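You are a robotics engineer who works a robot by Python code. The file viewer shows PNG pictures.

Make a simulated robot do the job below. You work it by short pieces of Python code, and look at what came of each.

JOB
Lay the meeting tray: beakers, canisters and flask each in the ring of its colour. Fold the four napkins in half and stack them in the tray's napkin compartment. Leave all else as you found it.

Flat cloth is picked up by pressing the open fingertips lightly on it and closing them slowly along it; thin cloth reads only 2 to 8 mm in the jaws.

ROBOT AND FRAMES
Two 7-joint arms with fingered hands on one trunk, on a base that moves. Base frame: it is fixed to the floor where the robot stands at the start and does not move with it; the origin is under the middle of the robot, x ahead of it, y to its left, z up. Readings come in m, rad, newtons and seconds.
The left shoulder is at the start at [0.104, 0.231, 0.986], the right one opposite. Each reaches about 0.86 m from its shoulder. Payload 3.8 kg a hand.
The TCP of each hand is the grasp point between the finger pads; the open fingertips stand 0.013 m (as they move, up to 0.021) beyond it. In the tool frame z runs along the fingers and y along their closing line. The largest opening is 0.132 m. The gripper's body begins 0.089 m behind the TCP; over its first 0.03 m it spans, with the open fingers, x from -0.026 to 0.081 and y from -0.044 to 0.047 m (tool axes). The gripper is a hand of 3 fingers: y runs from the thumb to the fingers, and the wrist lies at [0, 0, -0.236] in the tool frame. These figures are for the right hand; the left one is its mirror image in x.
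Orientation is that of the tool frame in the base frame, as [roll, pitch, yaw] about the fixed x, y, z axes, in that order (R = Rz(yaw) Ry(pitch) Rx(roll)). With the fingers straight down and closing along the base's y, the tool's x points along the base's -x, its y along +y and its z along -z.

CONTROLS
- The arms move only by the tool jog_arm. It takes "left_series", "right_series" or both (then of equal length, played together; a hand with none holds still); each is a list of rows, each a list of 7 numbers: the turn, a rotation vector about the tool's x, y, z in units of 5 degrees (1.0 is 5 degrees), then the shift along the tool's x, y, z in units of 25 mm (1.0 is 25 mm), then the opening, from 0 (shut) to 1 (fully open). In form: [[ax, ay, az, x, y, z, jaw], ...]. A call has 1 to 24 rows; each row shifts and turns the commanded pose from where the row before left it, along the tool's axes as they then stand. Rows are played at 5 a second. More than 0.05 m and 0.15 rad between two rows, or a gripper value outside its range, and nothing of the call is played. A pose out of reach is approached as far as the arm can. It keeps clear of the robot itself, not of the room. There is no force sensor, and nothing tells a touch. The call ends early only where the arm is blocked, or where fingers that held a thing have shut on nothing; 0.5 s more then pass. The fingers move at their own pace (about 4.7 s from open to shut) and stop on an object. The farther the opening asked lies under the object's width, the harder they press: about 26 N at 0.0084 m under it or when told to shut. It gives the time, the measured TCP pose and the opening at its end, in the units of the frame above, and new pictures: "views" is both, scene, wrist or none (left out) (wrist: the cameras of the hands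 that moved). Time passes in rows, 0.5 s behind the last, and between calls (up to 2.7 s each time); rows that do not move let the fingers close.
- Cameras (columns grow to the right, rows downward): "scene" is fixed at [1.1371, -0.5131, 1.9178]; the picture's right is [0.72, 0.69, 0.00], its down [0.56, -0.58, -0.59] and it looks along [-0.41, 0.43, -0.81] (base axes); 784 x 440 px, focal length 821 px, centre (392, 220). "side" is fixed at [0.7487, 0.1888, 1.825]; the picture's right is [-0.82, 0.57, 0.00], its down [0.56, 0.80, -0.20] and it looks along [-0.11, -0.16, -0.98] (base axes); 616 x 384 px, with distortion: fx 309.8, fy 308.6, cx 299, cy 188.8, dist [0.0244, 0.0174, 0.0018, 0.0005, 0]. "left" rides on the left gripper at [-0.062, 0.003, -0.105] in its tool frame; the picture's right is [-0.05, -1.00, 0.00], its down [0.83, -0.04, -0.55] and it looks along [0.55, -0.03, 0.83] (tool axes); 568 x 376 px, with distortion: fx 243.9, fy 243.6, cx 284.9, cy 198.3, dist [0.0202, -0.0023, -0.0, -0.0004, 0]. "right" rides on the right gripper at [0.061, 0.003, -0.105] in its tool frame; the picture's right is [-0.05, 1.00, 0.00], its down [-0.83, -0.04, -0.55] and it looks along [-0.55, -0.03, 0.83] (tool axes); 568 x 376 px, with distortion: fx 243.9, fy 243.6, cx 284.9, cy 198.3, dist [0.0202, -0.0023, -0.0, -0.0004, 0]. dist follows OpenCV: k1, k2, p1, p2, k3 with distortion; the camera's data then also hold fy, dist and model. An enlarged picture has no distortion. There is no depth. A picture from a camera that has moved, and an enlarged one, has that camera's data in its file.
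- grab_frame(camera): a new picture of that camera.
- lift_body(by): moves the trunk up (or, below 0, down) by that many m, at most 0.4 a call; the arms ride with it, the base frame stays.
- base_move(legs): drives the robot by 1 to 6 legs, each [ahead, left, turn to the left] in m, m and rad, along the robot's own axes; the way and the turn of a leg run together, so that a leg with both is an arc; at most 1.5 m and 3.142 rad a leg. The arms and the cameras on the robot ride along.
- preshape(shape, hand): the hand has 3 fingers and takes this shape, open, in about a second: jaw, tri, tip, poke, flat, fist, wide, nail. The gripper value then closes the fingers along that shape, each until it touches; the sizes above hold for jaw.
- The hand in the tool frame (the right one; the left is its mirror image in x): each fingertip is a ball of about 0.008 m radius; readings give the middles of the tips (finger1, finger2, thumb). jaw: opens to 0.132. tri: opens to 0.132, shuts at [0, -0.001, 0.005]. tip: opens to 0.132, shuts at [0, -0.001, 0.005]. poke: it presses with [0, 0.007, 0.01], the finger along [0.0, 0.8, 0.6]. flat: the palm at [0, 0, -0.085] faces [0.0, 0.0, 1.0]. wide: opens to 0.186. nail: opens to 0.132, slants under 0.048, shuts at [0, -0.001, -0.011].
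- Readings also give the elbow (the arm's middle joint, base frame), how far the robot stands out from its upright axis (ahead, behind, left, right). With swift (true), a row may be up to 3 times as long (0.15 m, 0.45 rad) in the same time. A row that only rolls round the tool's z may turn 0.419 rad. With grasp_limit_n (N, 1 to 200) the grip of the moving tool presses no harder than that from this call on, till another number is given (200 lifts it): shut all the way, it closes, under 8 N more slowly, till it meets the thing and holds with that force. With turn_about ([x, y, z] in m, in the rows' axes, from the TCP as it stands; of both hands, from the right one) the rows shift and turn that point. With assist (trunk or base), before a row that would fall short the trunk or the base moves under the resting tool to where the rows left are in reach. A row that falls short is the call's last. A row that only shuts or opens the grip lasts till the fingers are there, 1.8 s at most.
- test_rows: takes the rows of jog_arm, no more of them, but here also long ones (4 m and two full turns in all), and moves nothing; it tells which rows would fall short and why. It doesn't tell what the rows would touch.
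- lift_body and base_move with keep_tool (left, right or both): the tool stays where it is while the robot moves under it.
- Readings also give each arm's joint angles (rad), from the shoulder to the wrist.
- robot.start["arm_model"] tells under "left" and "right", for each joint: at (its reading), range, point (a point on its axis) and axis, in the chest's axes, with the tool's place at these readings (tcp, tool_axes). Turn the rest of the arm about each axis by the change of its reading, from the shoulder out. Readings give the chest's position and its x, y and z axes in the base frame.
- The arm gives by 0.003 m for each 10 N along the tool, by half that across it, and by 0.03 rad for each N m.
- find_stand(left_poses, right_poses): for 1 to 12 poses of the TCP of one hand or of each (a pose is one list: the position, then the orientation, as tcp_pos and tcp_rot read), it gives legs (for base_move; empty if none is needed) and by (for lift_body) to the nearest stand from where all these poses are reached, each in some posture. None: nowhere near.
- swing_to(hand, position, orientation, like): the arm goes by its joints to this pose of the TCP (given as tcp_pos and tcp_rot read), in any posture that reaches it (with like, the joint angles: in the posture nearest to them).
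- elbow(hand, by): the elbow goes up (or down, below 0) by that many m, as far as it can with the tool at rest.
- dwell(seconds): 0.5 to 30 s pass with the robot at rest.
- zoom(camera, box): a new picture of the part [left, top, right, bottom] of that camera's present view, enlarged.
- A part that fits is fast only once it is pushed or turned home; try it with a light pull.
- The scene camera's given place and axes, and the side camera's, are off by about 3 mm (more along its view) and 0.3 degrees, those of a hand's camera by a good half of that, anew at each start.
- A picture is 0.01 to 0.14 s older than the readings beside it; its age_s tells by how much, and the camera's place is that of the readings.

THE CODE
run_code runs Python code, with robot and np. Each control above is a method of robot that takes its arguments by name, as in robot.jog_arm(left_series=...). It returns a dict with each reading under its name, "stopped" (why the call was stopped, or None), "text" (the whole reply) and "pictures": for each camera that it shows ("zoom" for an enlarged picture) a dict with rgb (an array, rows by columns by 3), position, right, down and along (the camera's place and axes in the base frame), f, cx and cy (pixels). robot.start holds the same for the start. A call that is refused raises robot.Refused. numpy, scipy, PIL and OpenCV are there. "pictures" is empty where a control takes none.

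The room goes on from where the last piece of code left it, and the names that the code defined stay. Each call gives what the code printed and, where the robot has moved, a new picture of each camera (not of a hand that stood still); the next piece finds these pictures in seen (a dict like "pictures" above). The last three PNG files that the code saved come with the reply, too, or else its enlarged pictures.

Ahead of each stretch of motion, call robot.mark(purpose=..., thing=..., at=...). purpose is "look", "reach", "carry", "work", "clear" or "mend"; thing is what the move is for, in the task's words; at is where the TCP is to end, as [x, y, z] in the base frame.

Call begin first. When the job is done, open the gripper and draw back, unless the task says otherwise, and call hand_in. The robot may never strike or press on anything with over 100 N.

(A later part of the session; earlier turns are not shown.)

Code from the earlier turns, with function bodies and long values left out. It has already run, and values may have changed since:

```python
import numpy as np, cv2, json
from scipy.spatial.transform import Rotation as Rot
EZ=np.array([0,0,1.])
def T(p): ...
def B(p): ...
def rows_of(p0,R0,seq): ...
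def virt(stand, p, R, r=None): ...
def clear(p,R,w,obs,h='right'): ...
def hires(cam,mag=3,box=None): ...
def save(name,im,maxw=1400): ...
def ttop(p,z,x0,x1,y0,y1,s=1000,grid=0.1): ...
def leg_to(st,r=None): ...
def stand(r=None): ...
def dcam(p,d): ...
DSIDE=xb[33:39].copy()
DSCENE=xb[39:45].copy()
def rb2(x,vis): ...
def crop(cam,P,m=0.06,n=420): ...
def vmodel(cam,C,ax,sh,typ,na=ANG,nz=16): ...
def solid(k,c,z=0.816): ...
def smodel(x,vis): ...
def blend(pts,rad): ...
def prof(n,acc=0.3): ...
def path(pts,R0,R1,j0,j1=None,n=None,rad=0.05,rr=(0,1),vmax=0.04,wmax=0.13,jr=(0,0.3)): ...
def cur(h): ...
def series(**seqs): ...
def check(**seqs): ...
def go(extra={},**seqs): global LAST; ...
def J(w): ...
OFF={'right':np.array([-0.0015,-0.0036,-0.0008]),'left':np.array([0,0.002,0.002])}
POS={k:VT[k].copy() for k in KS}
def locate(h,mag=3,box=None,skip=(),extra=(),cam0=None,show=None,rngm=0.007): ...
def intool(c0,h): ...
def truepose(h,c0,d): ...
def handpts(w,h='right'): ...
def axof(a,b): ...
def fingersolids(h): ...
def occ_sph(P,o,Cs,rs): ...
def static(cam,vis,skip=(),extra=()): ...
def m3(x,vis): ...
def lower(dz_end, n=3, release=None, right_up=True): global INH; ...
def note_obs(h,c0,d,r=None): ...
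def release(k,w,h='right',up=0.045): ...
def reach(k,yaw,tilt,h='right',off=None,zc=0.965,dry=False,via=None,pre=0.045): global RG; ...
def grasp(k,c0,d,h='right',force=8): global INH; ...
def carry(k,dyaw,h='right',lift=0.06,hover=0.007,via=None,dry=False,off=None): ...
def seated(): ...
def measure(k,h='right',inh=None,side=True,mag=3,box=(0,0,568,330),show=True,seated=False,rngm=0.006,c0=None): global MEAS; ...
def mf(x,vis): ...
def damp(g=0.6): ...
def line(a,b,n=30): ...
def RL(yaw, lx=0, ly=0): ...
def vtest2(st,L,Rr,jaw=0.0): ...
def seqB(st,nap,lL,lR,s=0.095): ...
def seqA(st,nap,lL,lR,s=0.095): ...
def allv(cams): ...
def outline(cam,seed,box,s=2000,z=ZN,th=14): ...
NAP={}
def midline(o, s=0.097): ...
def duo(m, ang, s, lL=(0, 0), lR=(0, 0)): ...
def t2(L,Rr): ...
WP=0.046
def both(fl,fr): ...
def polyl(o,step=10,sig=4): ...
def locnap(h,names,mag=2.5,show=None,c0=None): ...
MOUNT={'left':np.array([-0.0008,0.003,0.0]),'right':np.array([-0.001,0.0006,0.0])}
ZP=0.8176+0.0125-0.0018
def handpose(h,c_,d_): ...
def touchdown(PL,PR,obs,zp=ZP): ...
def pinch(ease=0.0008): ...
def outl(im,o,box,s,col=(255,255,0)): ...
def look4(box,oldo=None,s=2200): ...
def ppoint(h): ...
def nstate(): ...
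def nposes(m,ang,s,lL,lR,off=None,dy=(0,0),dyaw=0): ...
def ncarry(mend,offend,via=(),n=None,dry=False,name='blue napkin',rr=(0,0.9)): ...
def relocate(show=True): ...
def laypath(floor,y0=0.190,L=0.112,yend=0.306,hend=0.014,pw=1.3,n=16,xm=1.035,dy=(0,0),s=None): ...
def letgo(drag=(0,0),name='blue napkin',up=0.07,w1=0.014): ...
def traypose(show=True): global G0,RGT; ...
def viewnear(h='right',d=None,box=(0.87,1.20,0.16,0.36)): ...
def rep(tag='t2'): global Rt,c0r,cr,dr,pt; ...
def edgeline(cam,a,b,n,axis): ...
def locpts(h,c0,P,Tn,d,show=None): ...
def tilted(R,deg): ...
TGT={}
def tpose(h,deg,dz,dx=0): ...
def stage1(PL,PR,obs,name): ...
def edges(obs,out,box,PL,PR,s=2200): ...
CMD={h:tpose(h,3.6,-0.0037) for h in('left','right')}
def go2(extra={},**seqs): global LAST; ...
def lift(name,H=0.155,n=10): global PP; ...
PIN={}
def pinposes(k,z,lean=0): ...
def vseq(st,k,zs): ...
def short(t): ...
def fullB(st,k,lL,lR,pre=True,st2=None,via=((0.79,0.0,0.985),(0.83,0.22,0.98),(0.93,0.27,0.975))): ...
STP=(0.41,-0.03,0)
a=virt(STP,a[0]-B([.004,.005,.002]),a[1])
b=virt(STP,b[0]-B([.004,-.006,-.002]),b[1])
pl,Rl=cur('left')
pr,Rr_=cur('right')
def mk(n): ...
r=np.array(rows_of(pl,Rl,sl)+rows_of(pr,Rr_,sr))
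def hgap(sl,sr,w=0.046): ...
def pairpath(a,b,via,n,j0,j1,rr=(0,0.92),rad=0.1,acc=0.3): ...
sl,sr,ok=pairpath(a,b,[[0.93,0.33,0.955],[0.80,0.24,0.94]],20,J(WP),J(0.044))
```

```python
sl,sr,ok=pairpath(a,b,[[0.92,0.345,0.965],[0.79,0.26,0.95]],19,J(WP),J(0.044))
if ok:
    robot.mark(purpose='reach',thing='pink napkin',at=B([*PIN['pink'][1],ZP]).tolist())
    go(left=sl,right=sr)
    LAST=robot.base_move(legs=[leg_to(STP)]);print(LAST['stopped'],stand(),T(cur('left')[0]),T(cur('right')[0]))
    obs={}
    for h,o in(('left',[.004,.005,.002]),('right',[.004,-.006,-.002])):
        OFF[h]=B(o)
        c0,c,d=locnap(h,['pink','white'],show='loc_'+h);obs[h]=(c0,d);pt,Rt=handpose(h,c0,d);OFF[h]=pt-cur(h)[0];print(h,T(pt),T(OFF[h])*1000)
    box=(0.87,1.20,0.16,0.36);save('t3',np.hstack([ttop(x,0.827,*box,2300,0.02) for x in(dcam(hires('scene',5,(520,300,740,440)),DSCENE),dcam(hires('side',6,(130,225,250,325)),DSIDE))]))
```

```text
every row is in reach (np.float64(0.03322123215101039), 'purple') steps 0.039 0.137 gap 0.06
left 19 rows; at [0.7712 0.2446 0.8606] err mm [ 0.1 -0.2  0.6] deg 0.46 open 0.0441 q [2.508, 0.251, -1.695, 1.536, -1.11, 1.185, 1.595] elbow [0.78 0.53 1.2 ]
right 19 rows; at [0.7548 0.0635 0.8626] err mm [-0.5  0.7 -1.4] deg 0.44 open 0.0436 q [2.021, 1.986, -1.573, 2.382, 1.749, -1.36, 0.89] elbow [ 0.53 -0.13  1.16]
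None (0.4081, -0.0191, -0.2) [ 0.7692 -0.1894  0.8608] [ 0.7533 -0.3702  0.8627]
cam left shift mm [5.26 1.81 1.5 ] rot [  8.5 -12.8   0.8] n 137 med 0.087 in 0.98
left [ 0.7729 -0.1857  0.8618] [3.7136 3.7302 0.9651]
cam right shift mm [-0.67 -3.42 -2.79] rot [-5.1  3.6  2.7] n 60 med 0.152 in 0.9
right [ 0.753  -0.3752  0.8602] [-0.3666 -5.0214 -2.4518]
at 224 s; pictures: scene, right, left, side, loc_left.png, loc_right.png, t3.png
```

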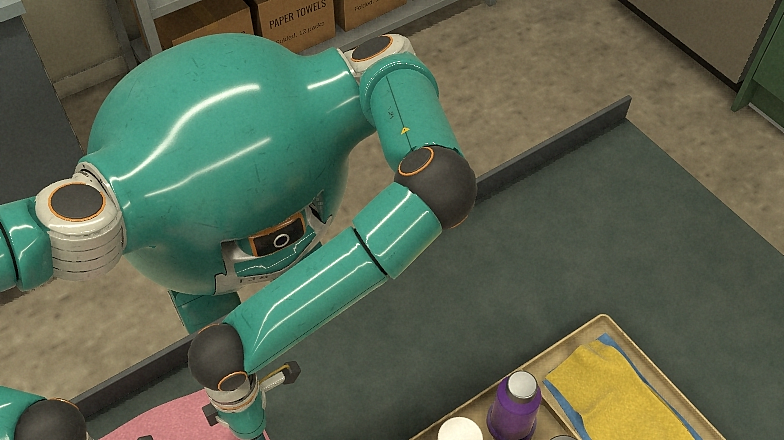

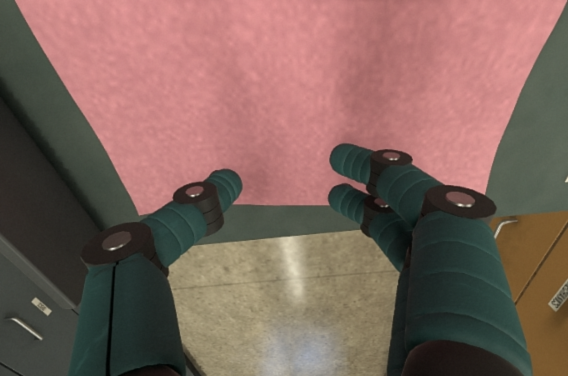

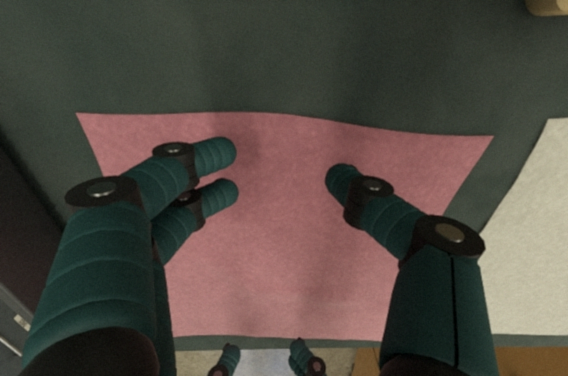

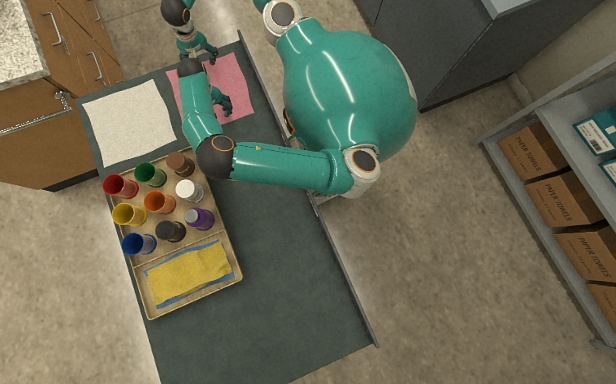

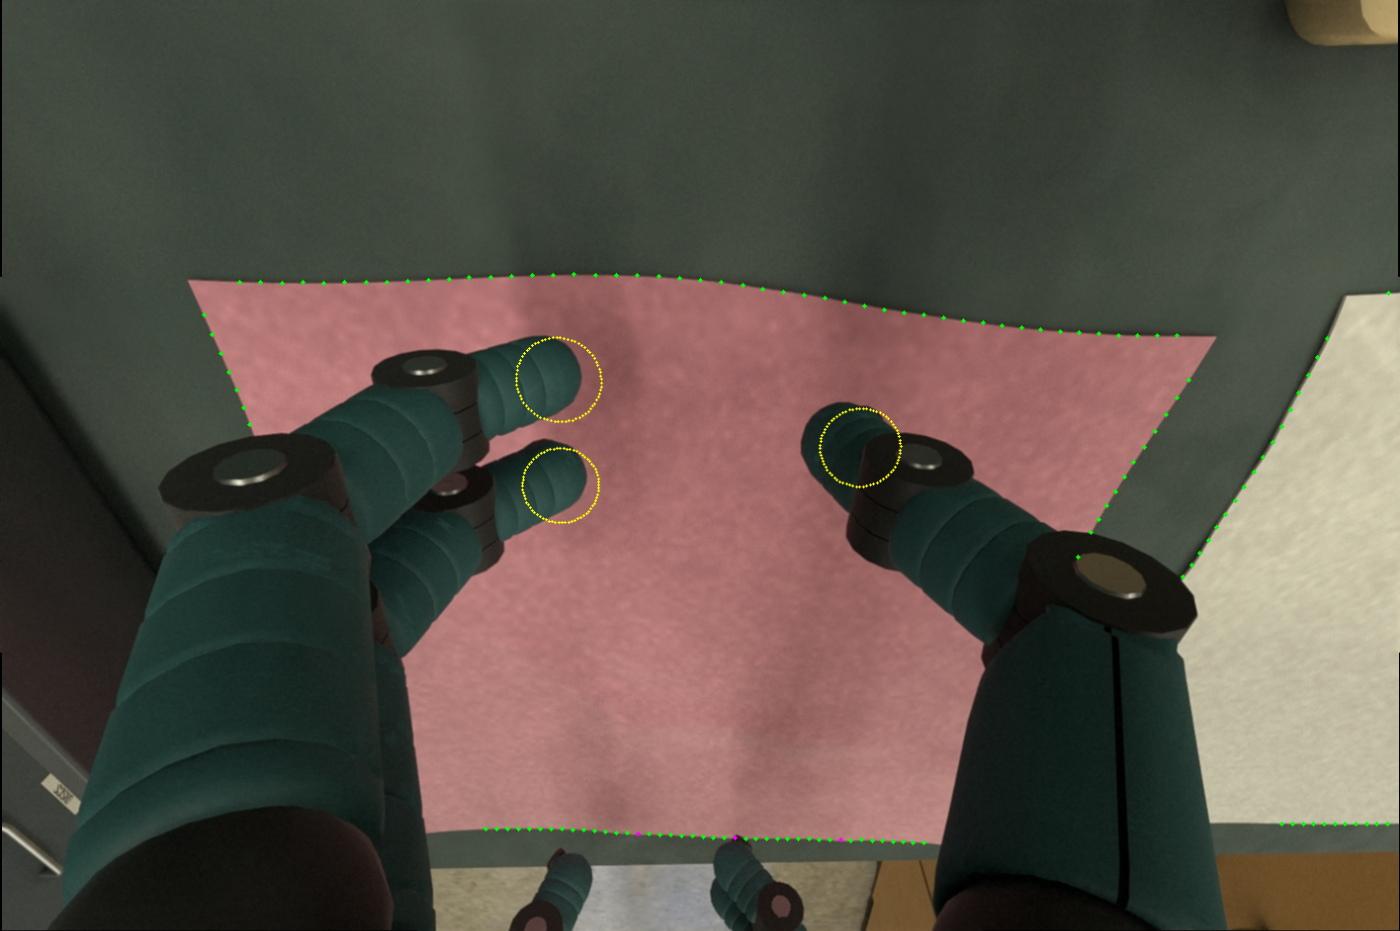

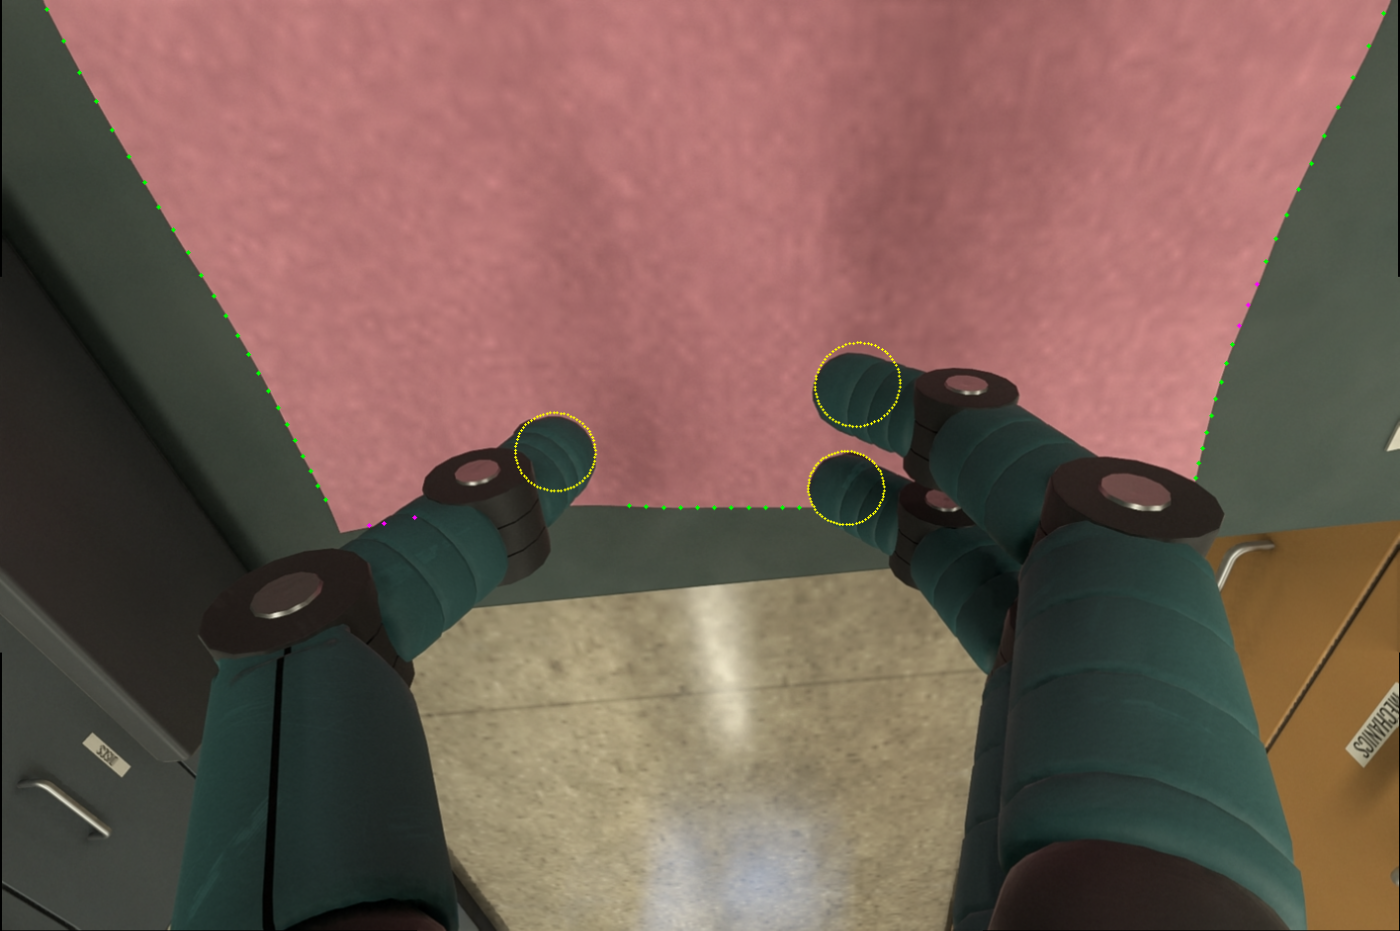

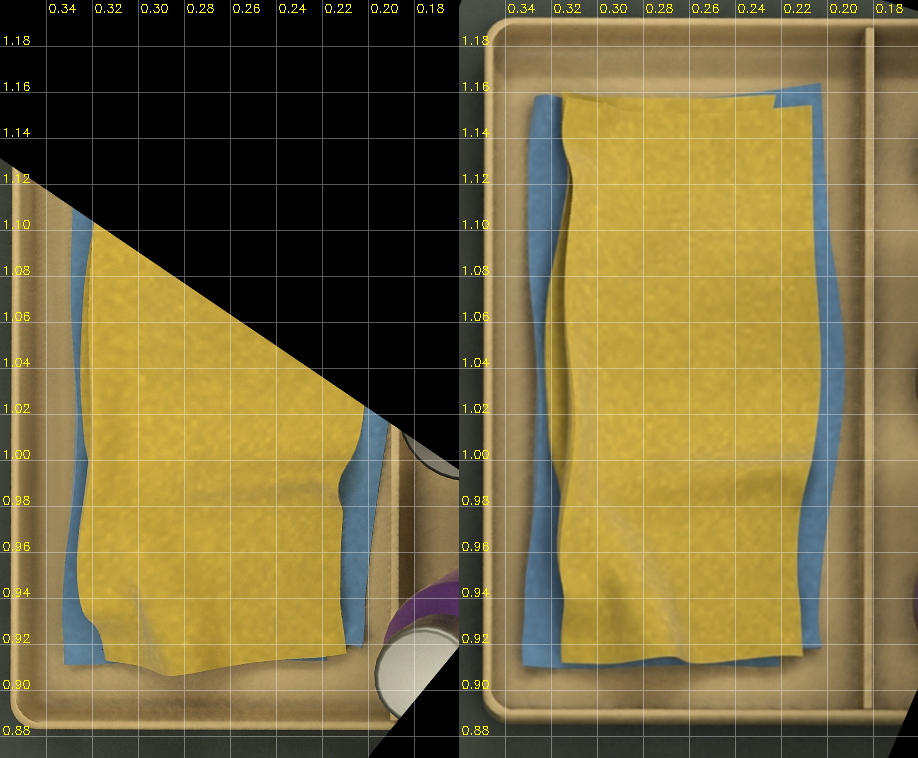

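```python
TILT={'left':0.1,'right':-0.4};W0=0.044
def touch3(k,obs,dz=0.0008,n=6):
    PL,PR=PIN[k];ang=np.degrees(np.arctan2(*(PL-PR)[::-1]));sq={}
    for h,P,Rg in(('left',PL,RL(ang)),('right',PR,RL(ang-180))):
        pt,Rt=handpose(h,*obs[h]);p,R=cur(h);OFF[h]=pt-p;TGT[h]=(P,Rg,R@Rt.T);j=J(W0);CMD[h]=(p,R)
        p1,R1=tpose(h,TILT[h],dz);dp=p1-p;print(h,'step',(T(dp)*1000).round(1));rv=Rot.from_matrix(R.T@R1).as_rotvec()
        sq[h]=[(p+dp*[u,u,v],R@Rot.from_rotvec(rv*u).as_matrix(),j) for u,v in((0.3,0.15),(0.75,0.42),(1,0.68))]+[(p1+EZ*0.0045,R1,j),(p1+EZ*0.0015,R1,j),(p1,R1,j)]
    t=check(**sq);print(t)
    if 'every row' in t:
        robot.mark(purpose='reach',thing=k+' napkin',at=sq['right'][-1][0].tolist());go2(**sq)
        for h in sq:
            c0,c,d=locnap(h,['pink','white'] if k=='pink' else ['white'],c0=None) if False else (None,None,None)
touch3('pink',obs)
obs2={}
for h in('left','right'):
    o=OFF[h].copy();OFF[h]=o-cur(h)[1]@MOUNT[h];c0,c,d=locnap(h,['pink','white']);OFF[h]=o;pt,Rt=handpose(h,c0,d);obs2[h]=(c0,d)
    print(h,'true',T(pt),'tips',[T(pt+Rt@np.array(t)) for t in([0.012,0.03,0.005],[-0.012,0.03,0.005],[0,-0.031,0.004])])
```

```text
left step [  3.1  -9.3 -32.7]
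right step [  8.1 -12.8 -31.1]
every row is in reach
left 6 rows; at [ 0.7719 -0.1984  0.8312] err mm [-0.4  0.3  3.1] rot err deg [-0.25  0.12 -0.03] open 0.0442 [[-0.0121, 0.029, 0.0048], [0.0121, 0.0304, 0.0045], [-0.0008, -0.0316, 0.004]]
right 6 rows; at [ 0.7616 -0.3825  0.8335] err mm [0.1 0.5 1.9] rot err deg [-0.04 -0.18 -0.3 ] open 0.0439 [[0.0118, 0.0302, 0.0051], [-0.011, 0.0299, 0.0049], [0.0007, -0.0306, 0.0038]]
cam left shift mm [5.73 1.94 1.47] rot [  8.4 -12.8   0.6] n 122 med 0.078 in 0.94
left true [ 0.7761 -0.1946  0.8321] tips [array([ 0.7452, -0.2042,  0.8273]), array([ 0.7471, -0.1803,  0.8272]), array([ 0.807, -0.197,  0.828])]
cam right shift mm [-2.16 -3.55 -2.5 ] rot [-5.6 -1.1  4.3] n 44 med 0.164 in 0.89
right true [ 0.7603 -0.3877  0.8313] tips [array([ 0.7912, -0.3782,  0.8264]), array([ 0.7892, -0.4021,  0.8264]), array([ 0.7294, -0.3852,  0.8273])]
at 226 s; pictures: scene, right, left, side, 1797_zoom.png, 1798_zoom.png, 1799_zoom.png
```

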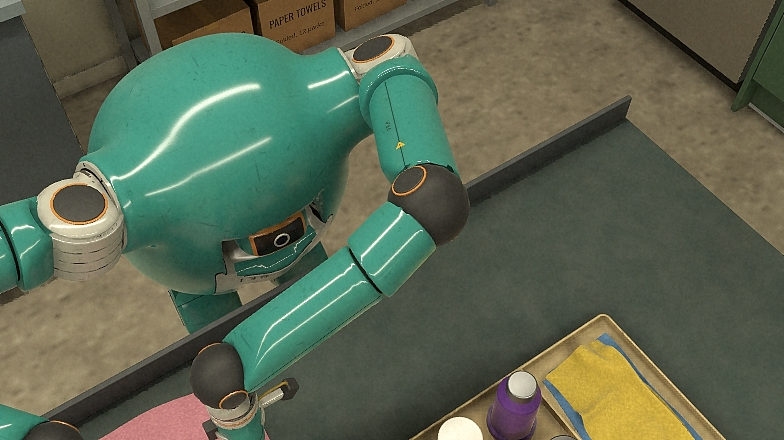

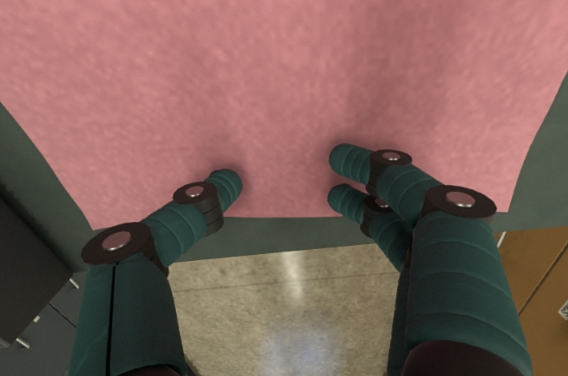

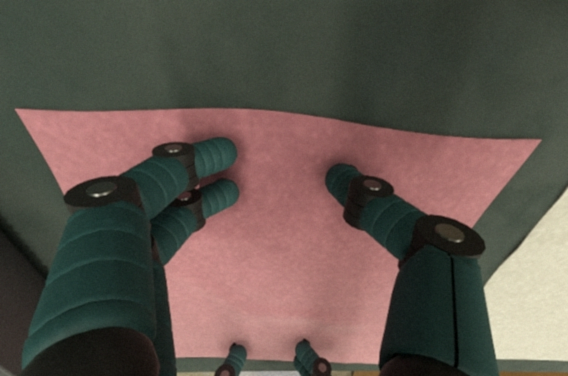

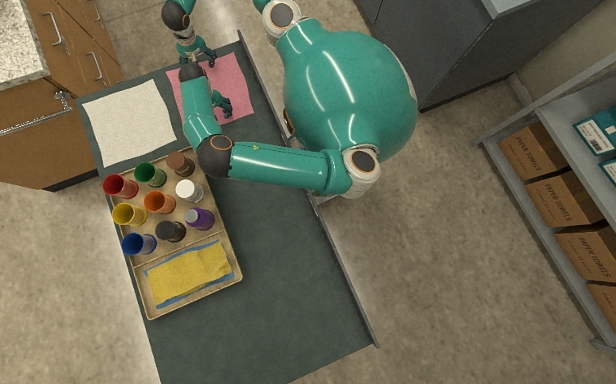

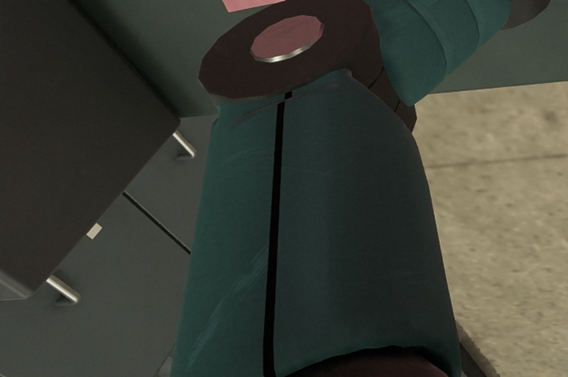

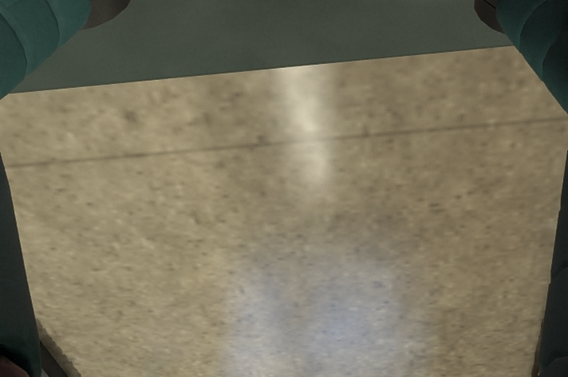

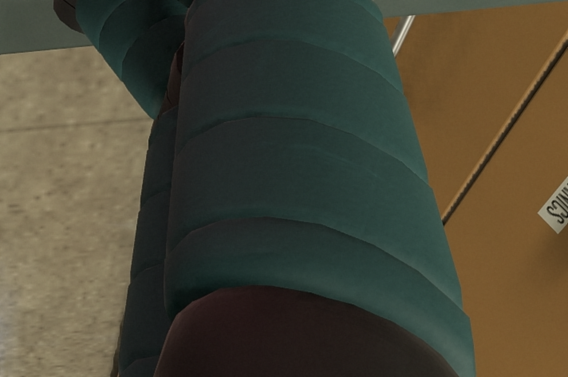

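```python
DZ0={'left':0.0012,'right':0.0005}
sq={h:[tpose(h,TILT[h]+t,DZ0[h]+dz)+(J(w),) for t,dz,w in((0,-0.0004,0.040),(0.1,-0.0008,0.036),(0.2,-0.001,0.032),(0.3,-0.001,0.028))] for h in DZ0}
go2(dict(grasp_limit_n=5),**sq)
edges(obs2,[NAP['pink']],(0.62,0.91),*PIN['pink'],3200)
```

```text
left 4 rows; at [ 0.7704 -0.1985  0.8304] err mm [-2.   0.3  2.9] rot err deg [-0.24  0.34 -0.03] open 0.0365 [[-0.0117, 0.0273, 0.0036], [0.0119, 0.0238, 0.0038], [0.0004, -0.0238, 0.0027]]
right 4 rows; at [ 0.7622 -0.3822  0.8327] err mm [0.8 0.8 2.4] rot err deg [-0.26 -0.79 -0.18] open 0.0349 [[0.0123, 0.0231, 0.004], [-0.0117, 0.0281, 0.0054], [-0.0002, -0.0217, 0.0028]]
at 227 s; pictures: scene, right, left, side, h_left.png, h_right.png, t1.png
```

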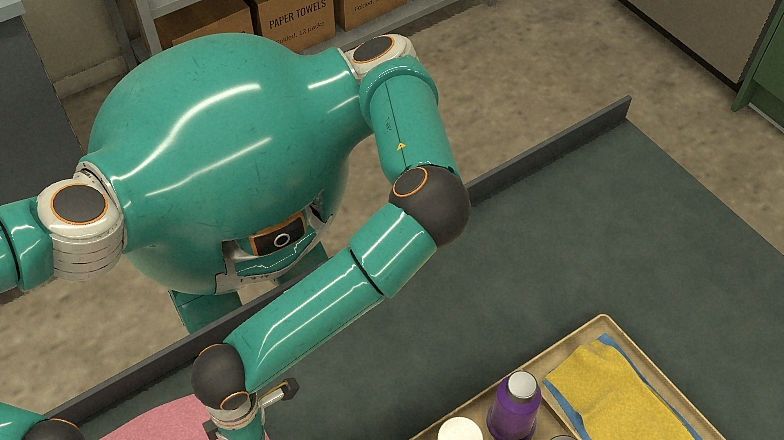

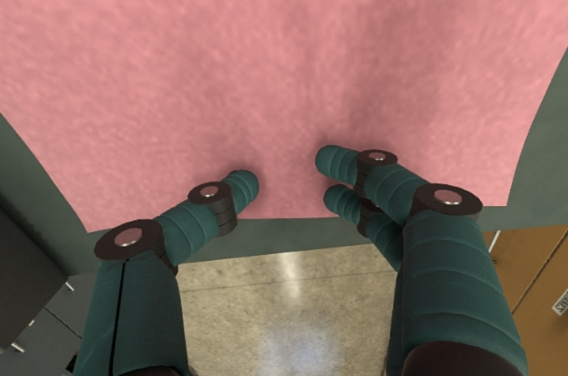

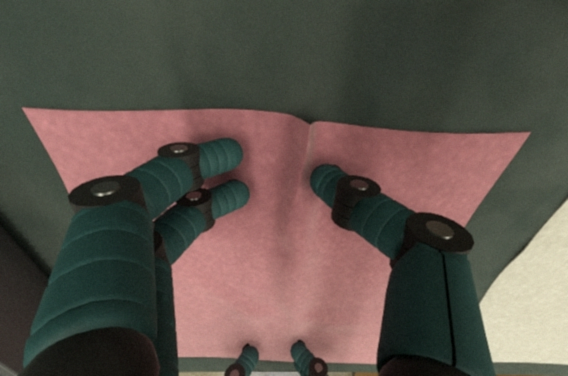

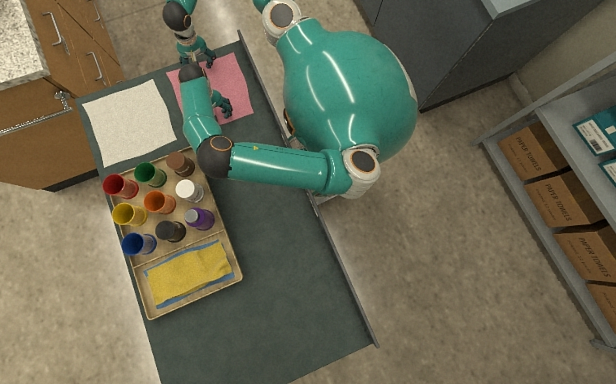

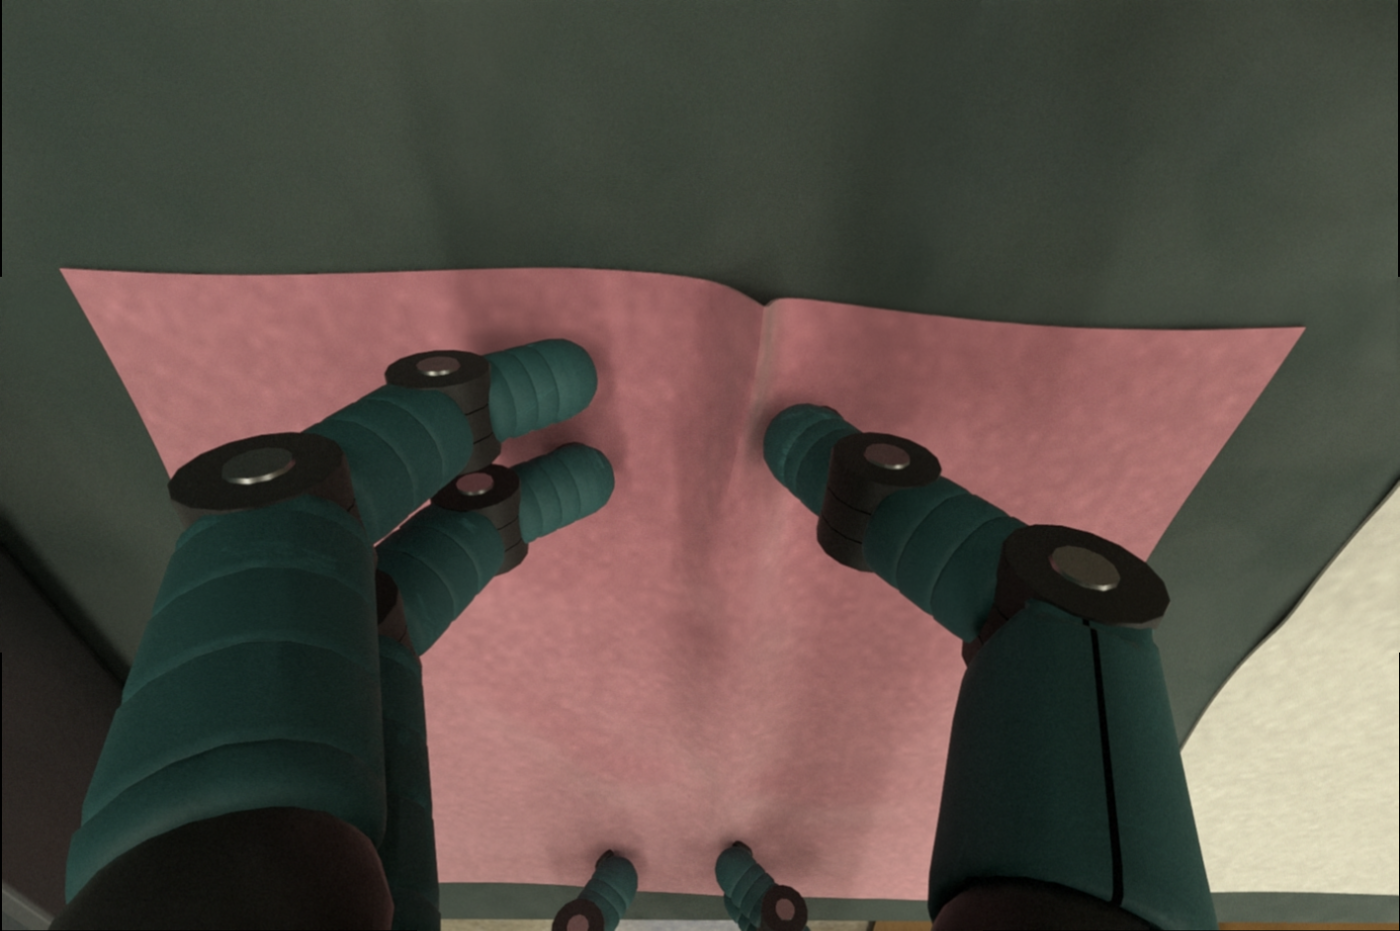

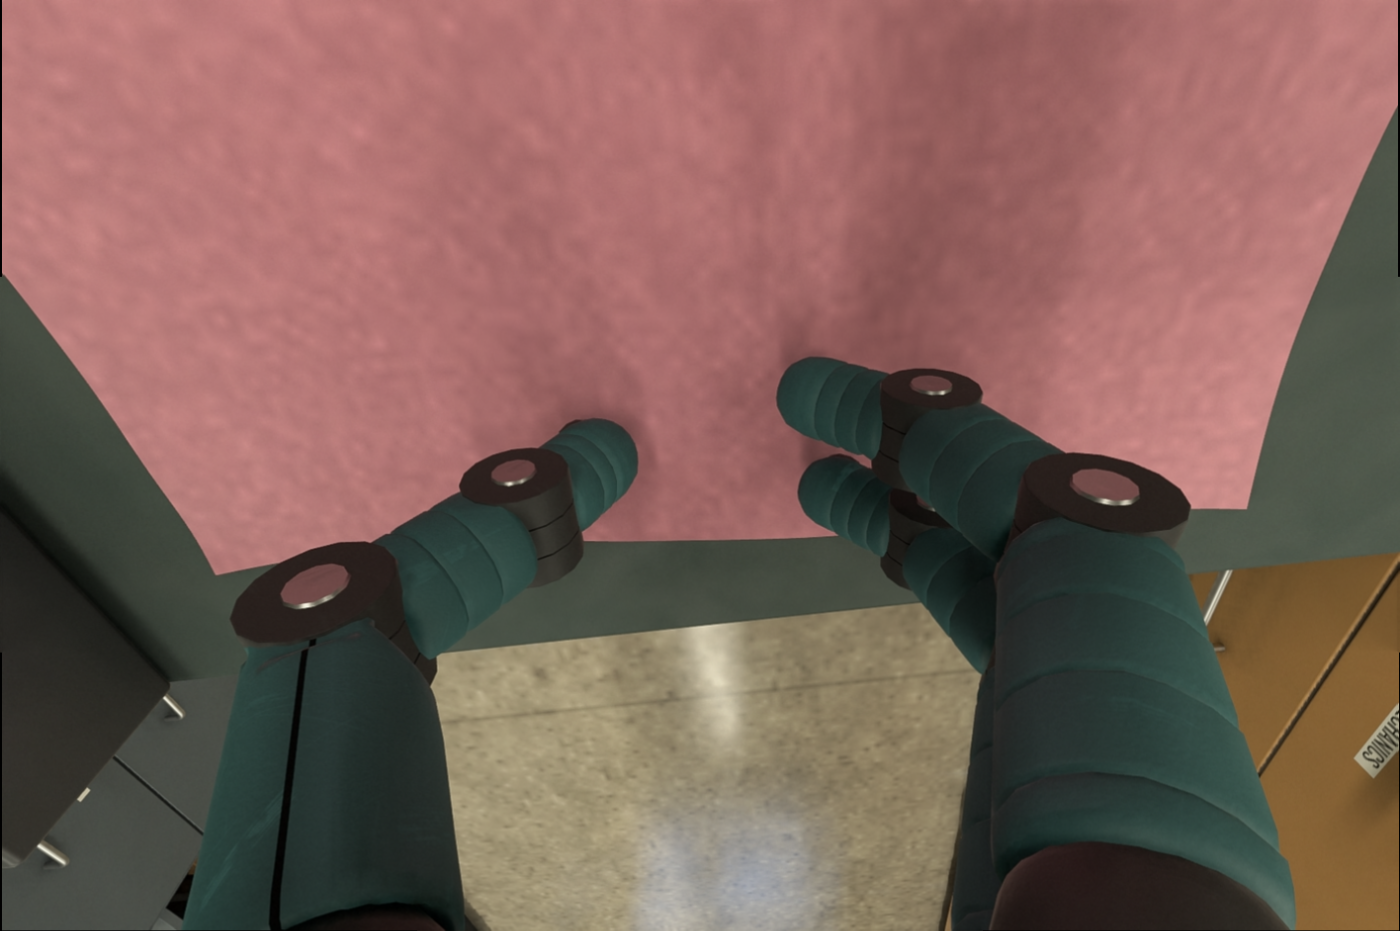

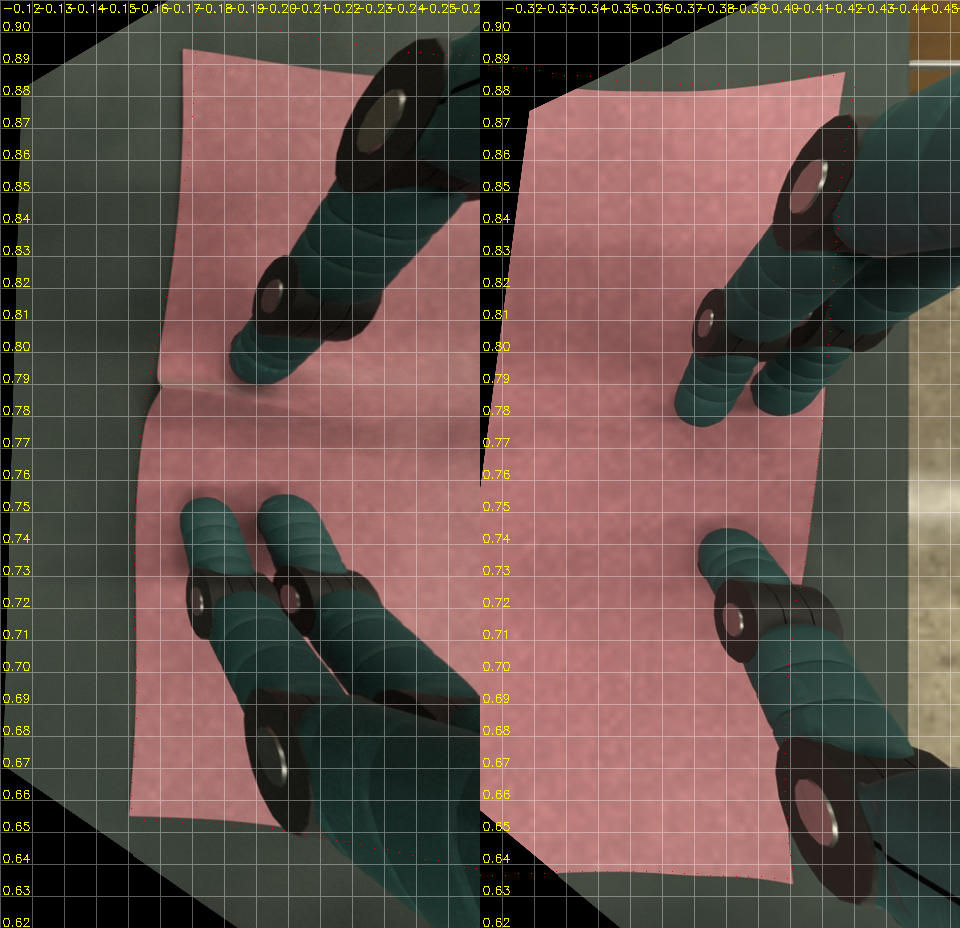

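```python
X={'left':((0.4,0.0,0.028),(0.5,-0.0006,0.025),(0.6,-0.001,0.022)),'right':((0.7,-0.0008,0.028),(0.8,-0.0014,0.025),(0.9,-0.0018,0.022))}
sq={h:[tpose(h,t,dz)+(J(w),) for t,dz,w in X[h]] for h in X}
go2(dict(grasp_limit_n=9),**sq)
edges(obs2,[NAP['pink']],(0.62,0.91),*PIN['pink'],3200)
```

```text
left 3 rows; at [ 0.7696 -0.1982  0.8299] err mm [-2.8  0.5  3.6] rot err deg [-0.23  0.42 -0.03] open 0.0235 [[-0.0122, 0.0221, 0.0047], [0.0129, 0.0142, 0.0032], [0.0006, -0.0127, 0.0015]]
right 3 rows; at [ 0.7628 -0.3822  0.8314] err mm [1.7 0.8 2.4] rot err deg [-0.15 -0.2  -0.3 ] open 0.02 [[0.012, 0.0173, 0.0042], [-0.0118, 0.0169, 0.0039], [-0.0002, -0.0107, 0.0012]]
at 228 s; pictures: scene, right, left, side, h_left.png, h_right.png, t1.png
```

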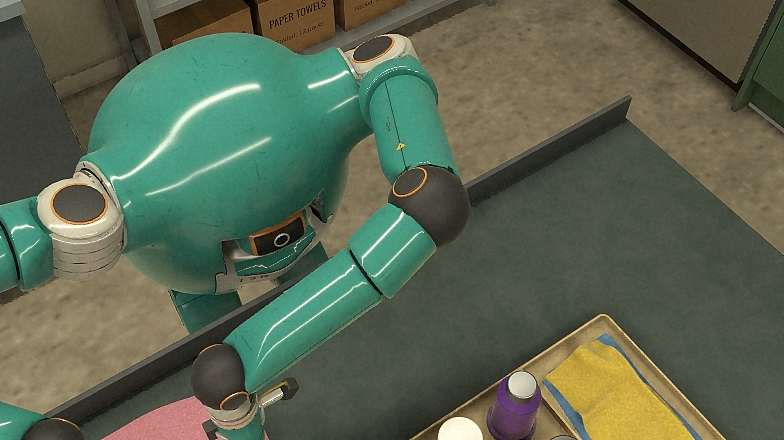

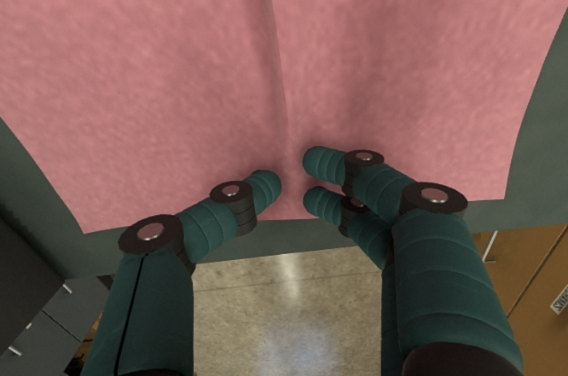

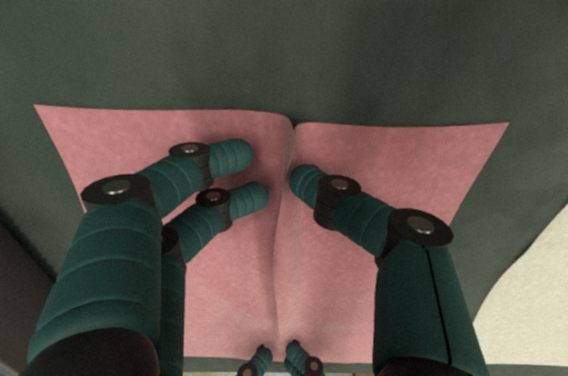

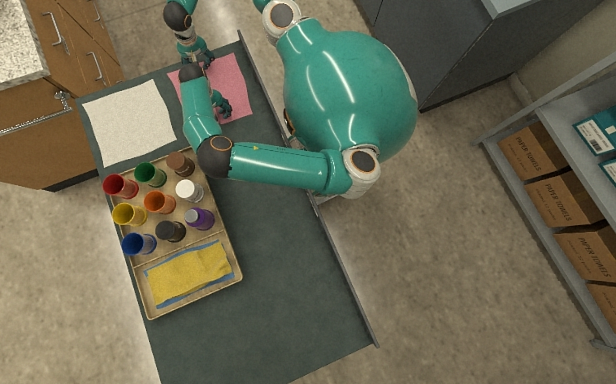

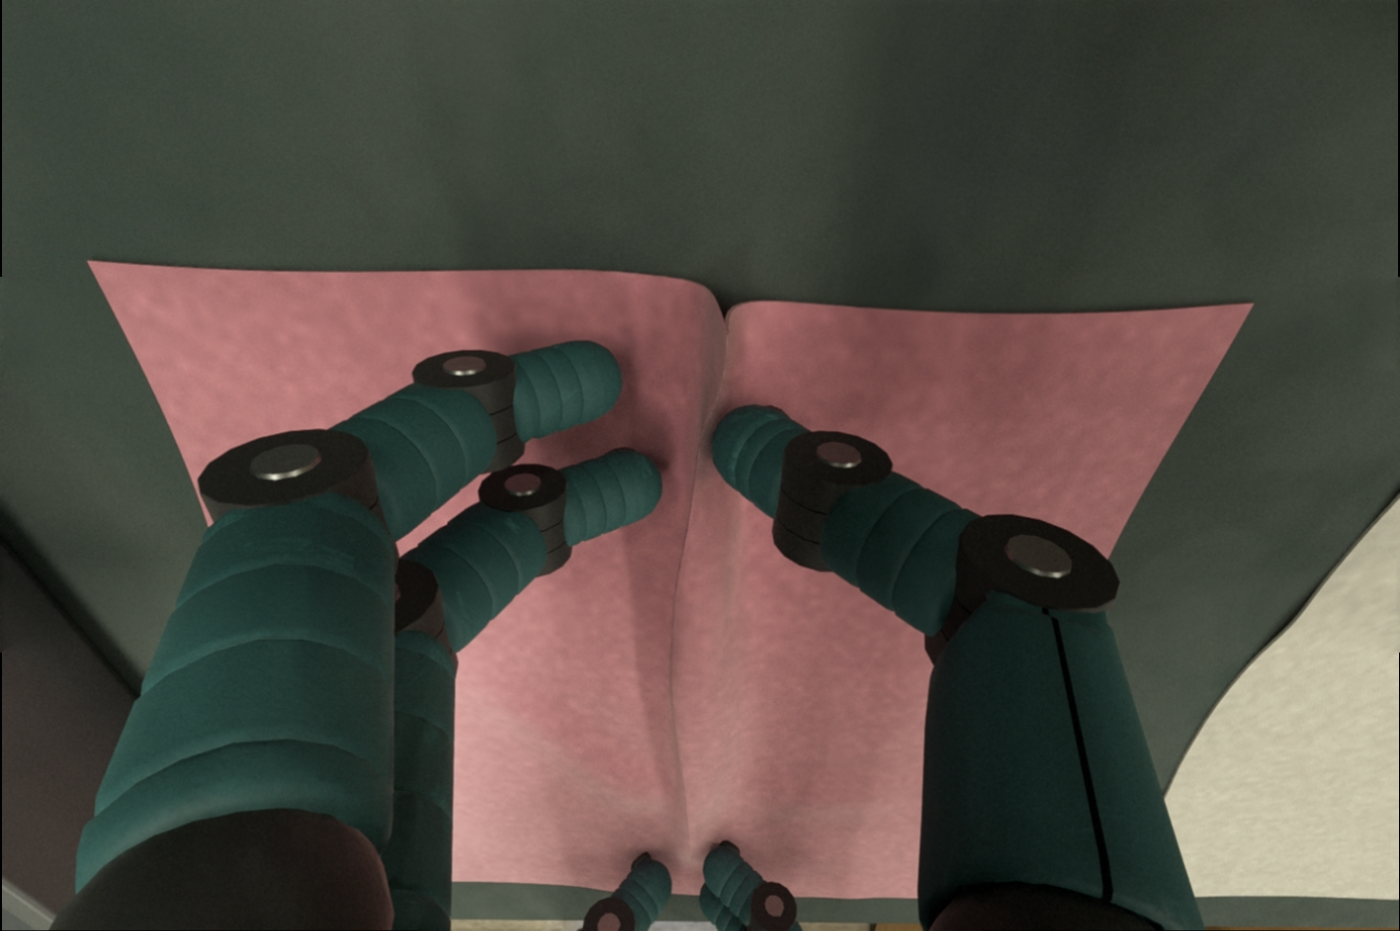

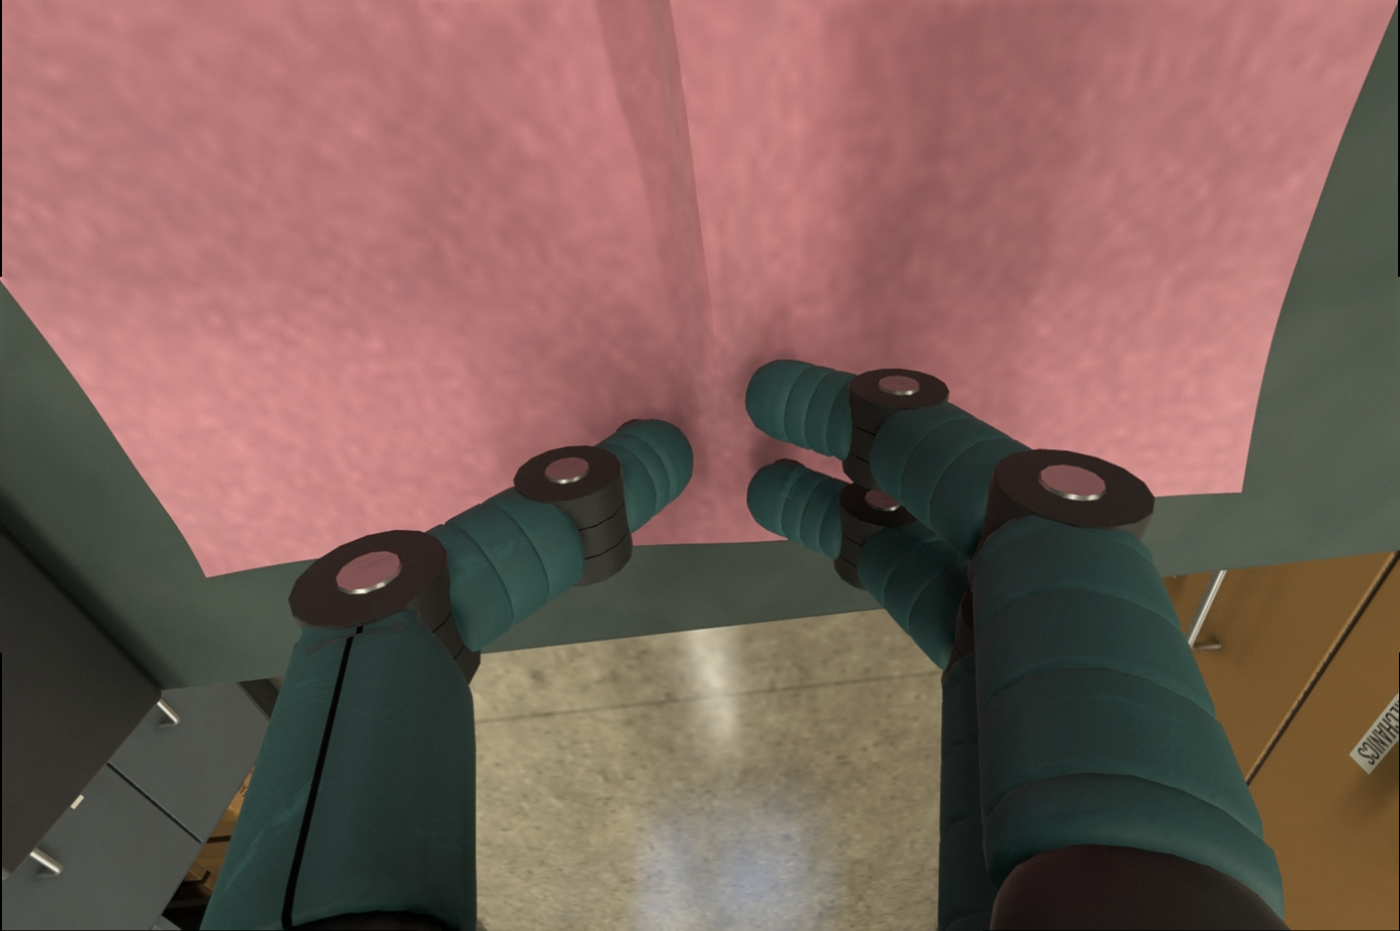

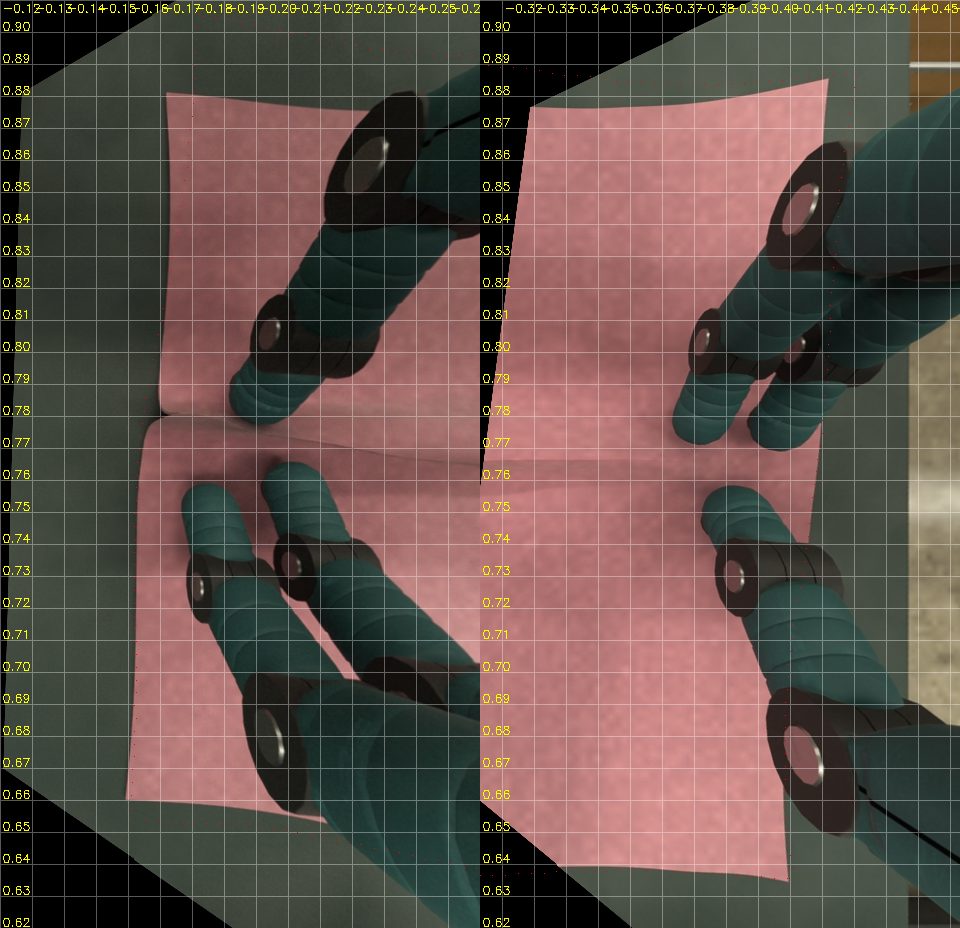

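```python
Xr=((0.9,0.004,0.026),(1.1,0.008,0.0315),(1.3,0.008,0.037),(1.5,0.006,0.042),(1.5,0.002,0.042),(1.5,-0.001,0.042),(1.6,-0.002,0.038),(1.7,-0.003,0.034),(1.7,-0.0033,0.030),(1.7,-0.0033,0.026))
robot.mark(purpose='mend',thing='pink napkin',at=tpose('right',1.7,-0.0033)[0].tolist())
go2(dict(grasp_limit_n=12),right=[tpose('right',t,dz)+(J(w),) for t,dz,w in Xr])
edges(obs2,[NAP['pink']],(0.62,0.91),*PIN['pink'],3200)
```

```text
right 10 rows; at [ 0.7598 -0.3816  0.8306] err mm [-1.2  1.4  3.2] rot err deg [ 0.09 -0.05 -0.12] open 0.021 [[0.0118, 0.0131, 0.0026], [-0.0122, 0.0141, 0.0033], [0.0, -0.0129, 0.0012]]
at 231 s; pictures: scene, right, left, side, h_left.png, h_right.png, t1.png
```

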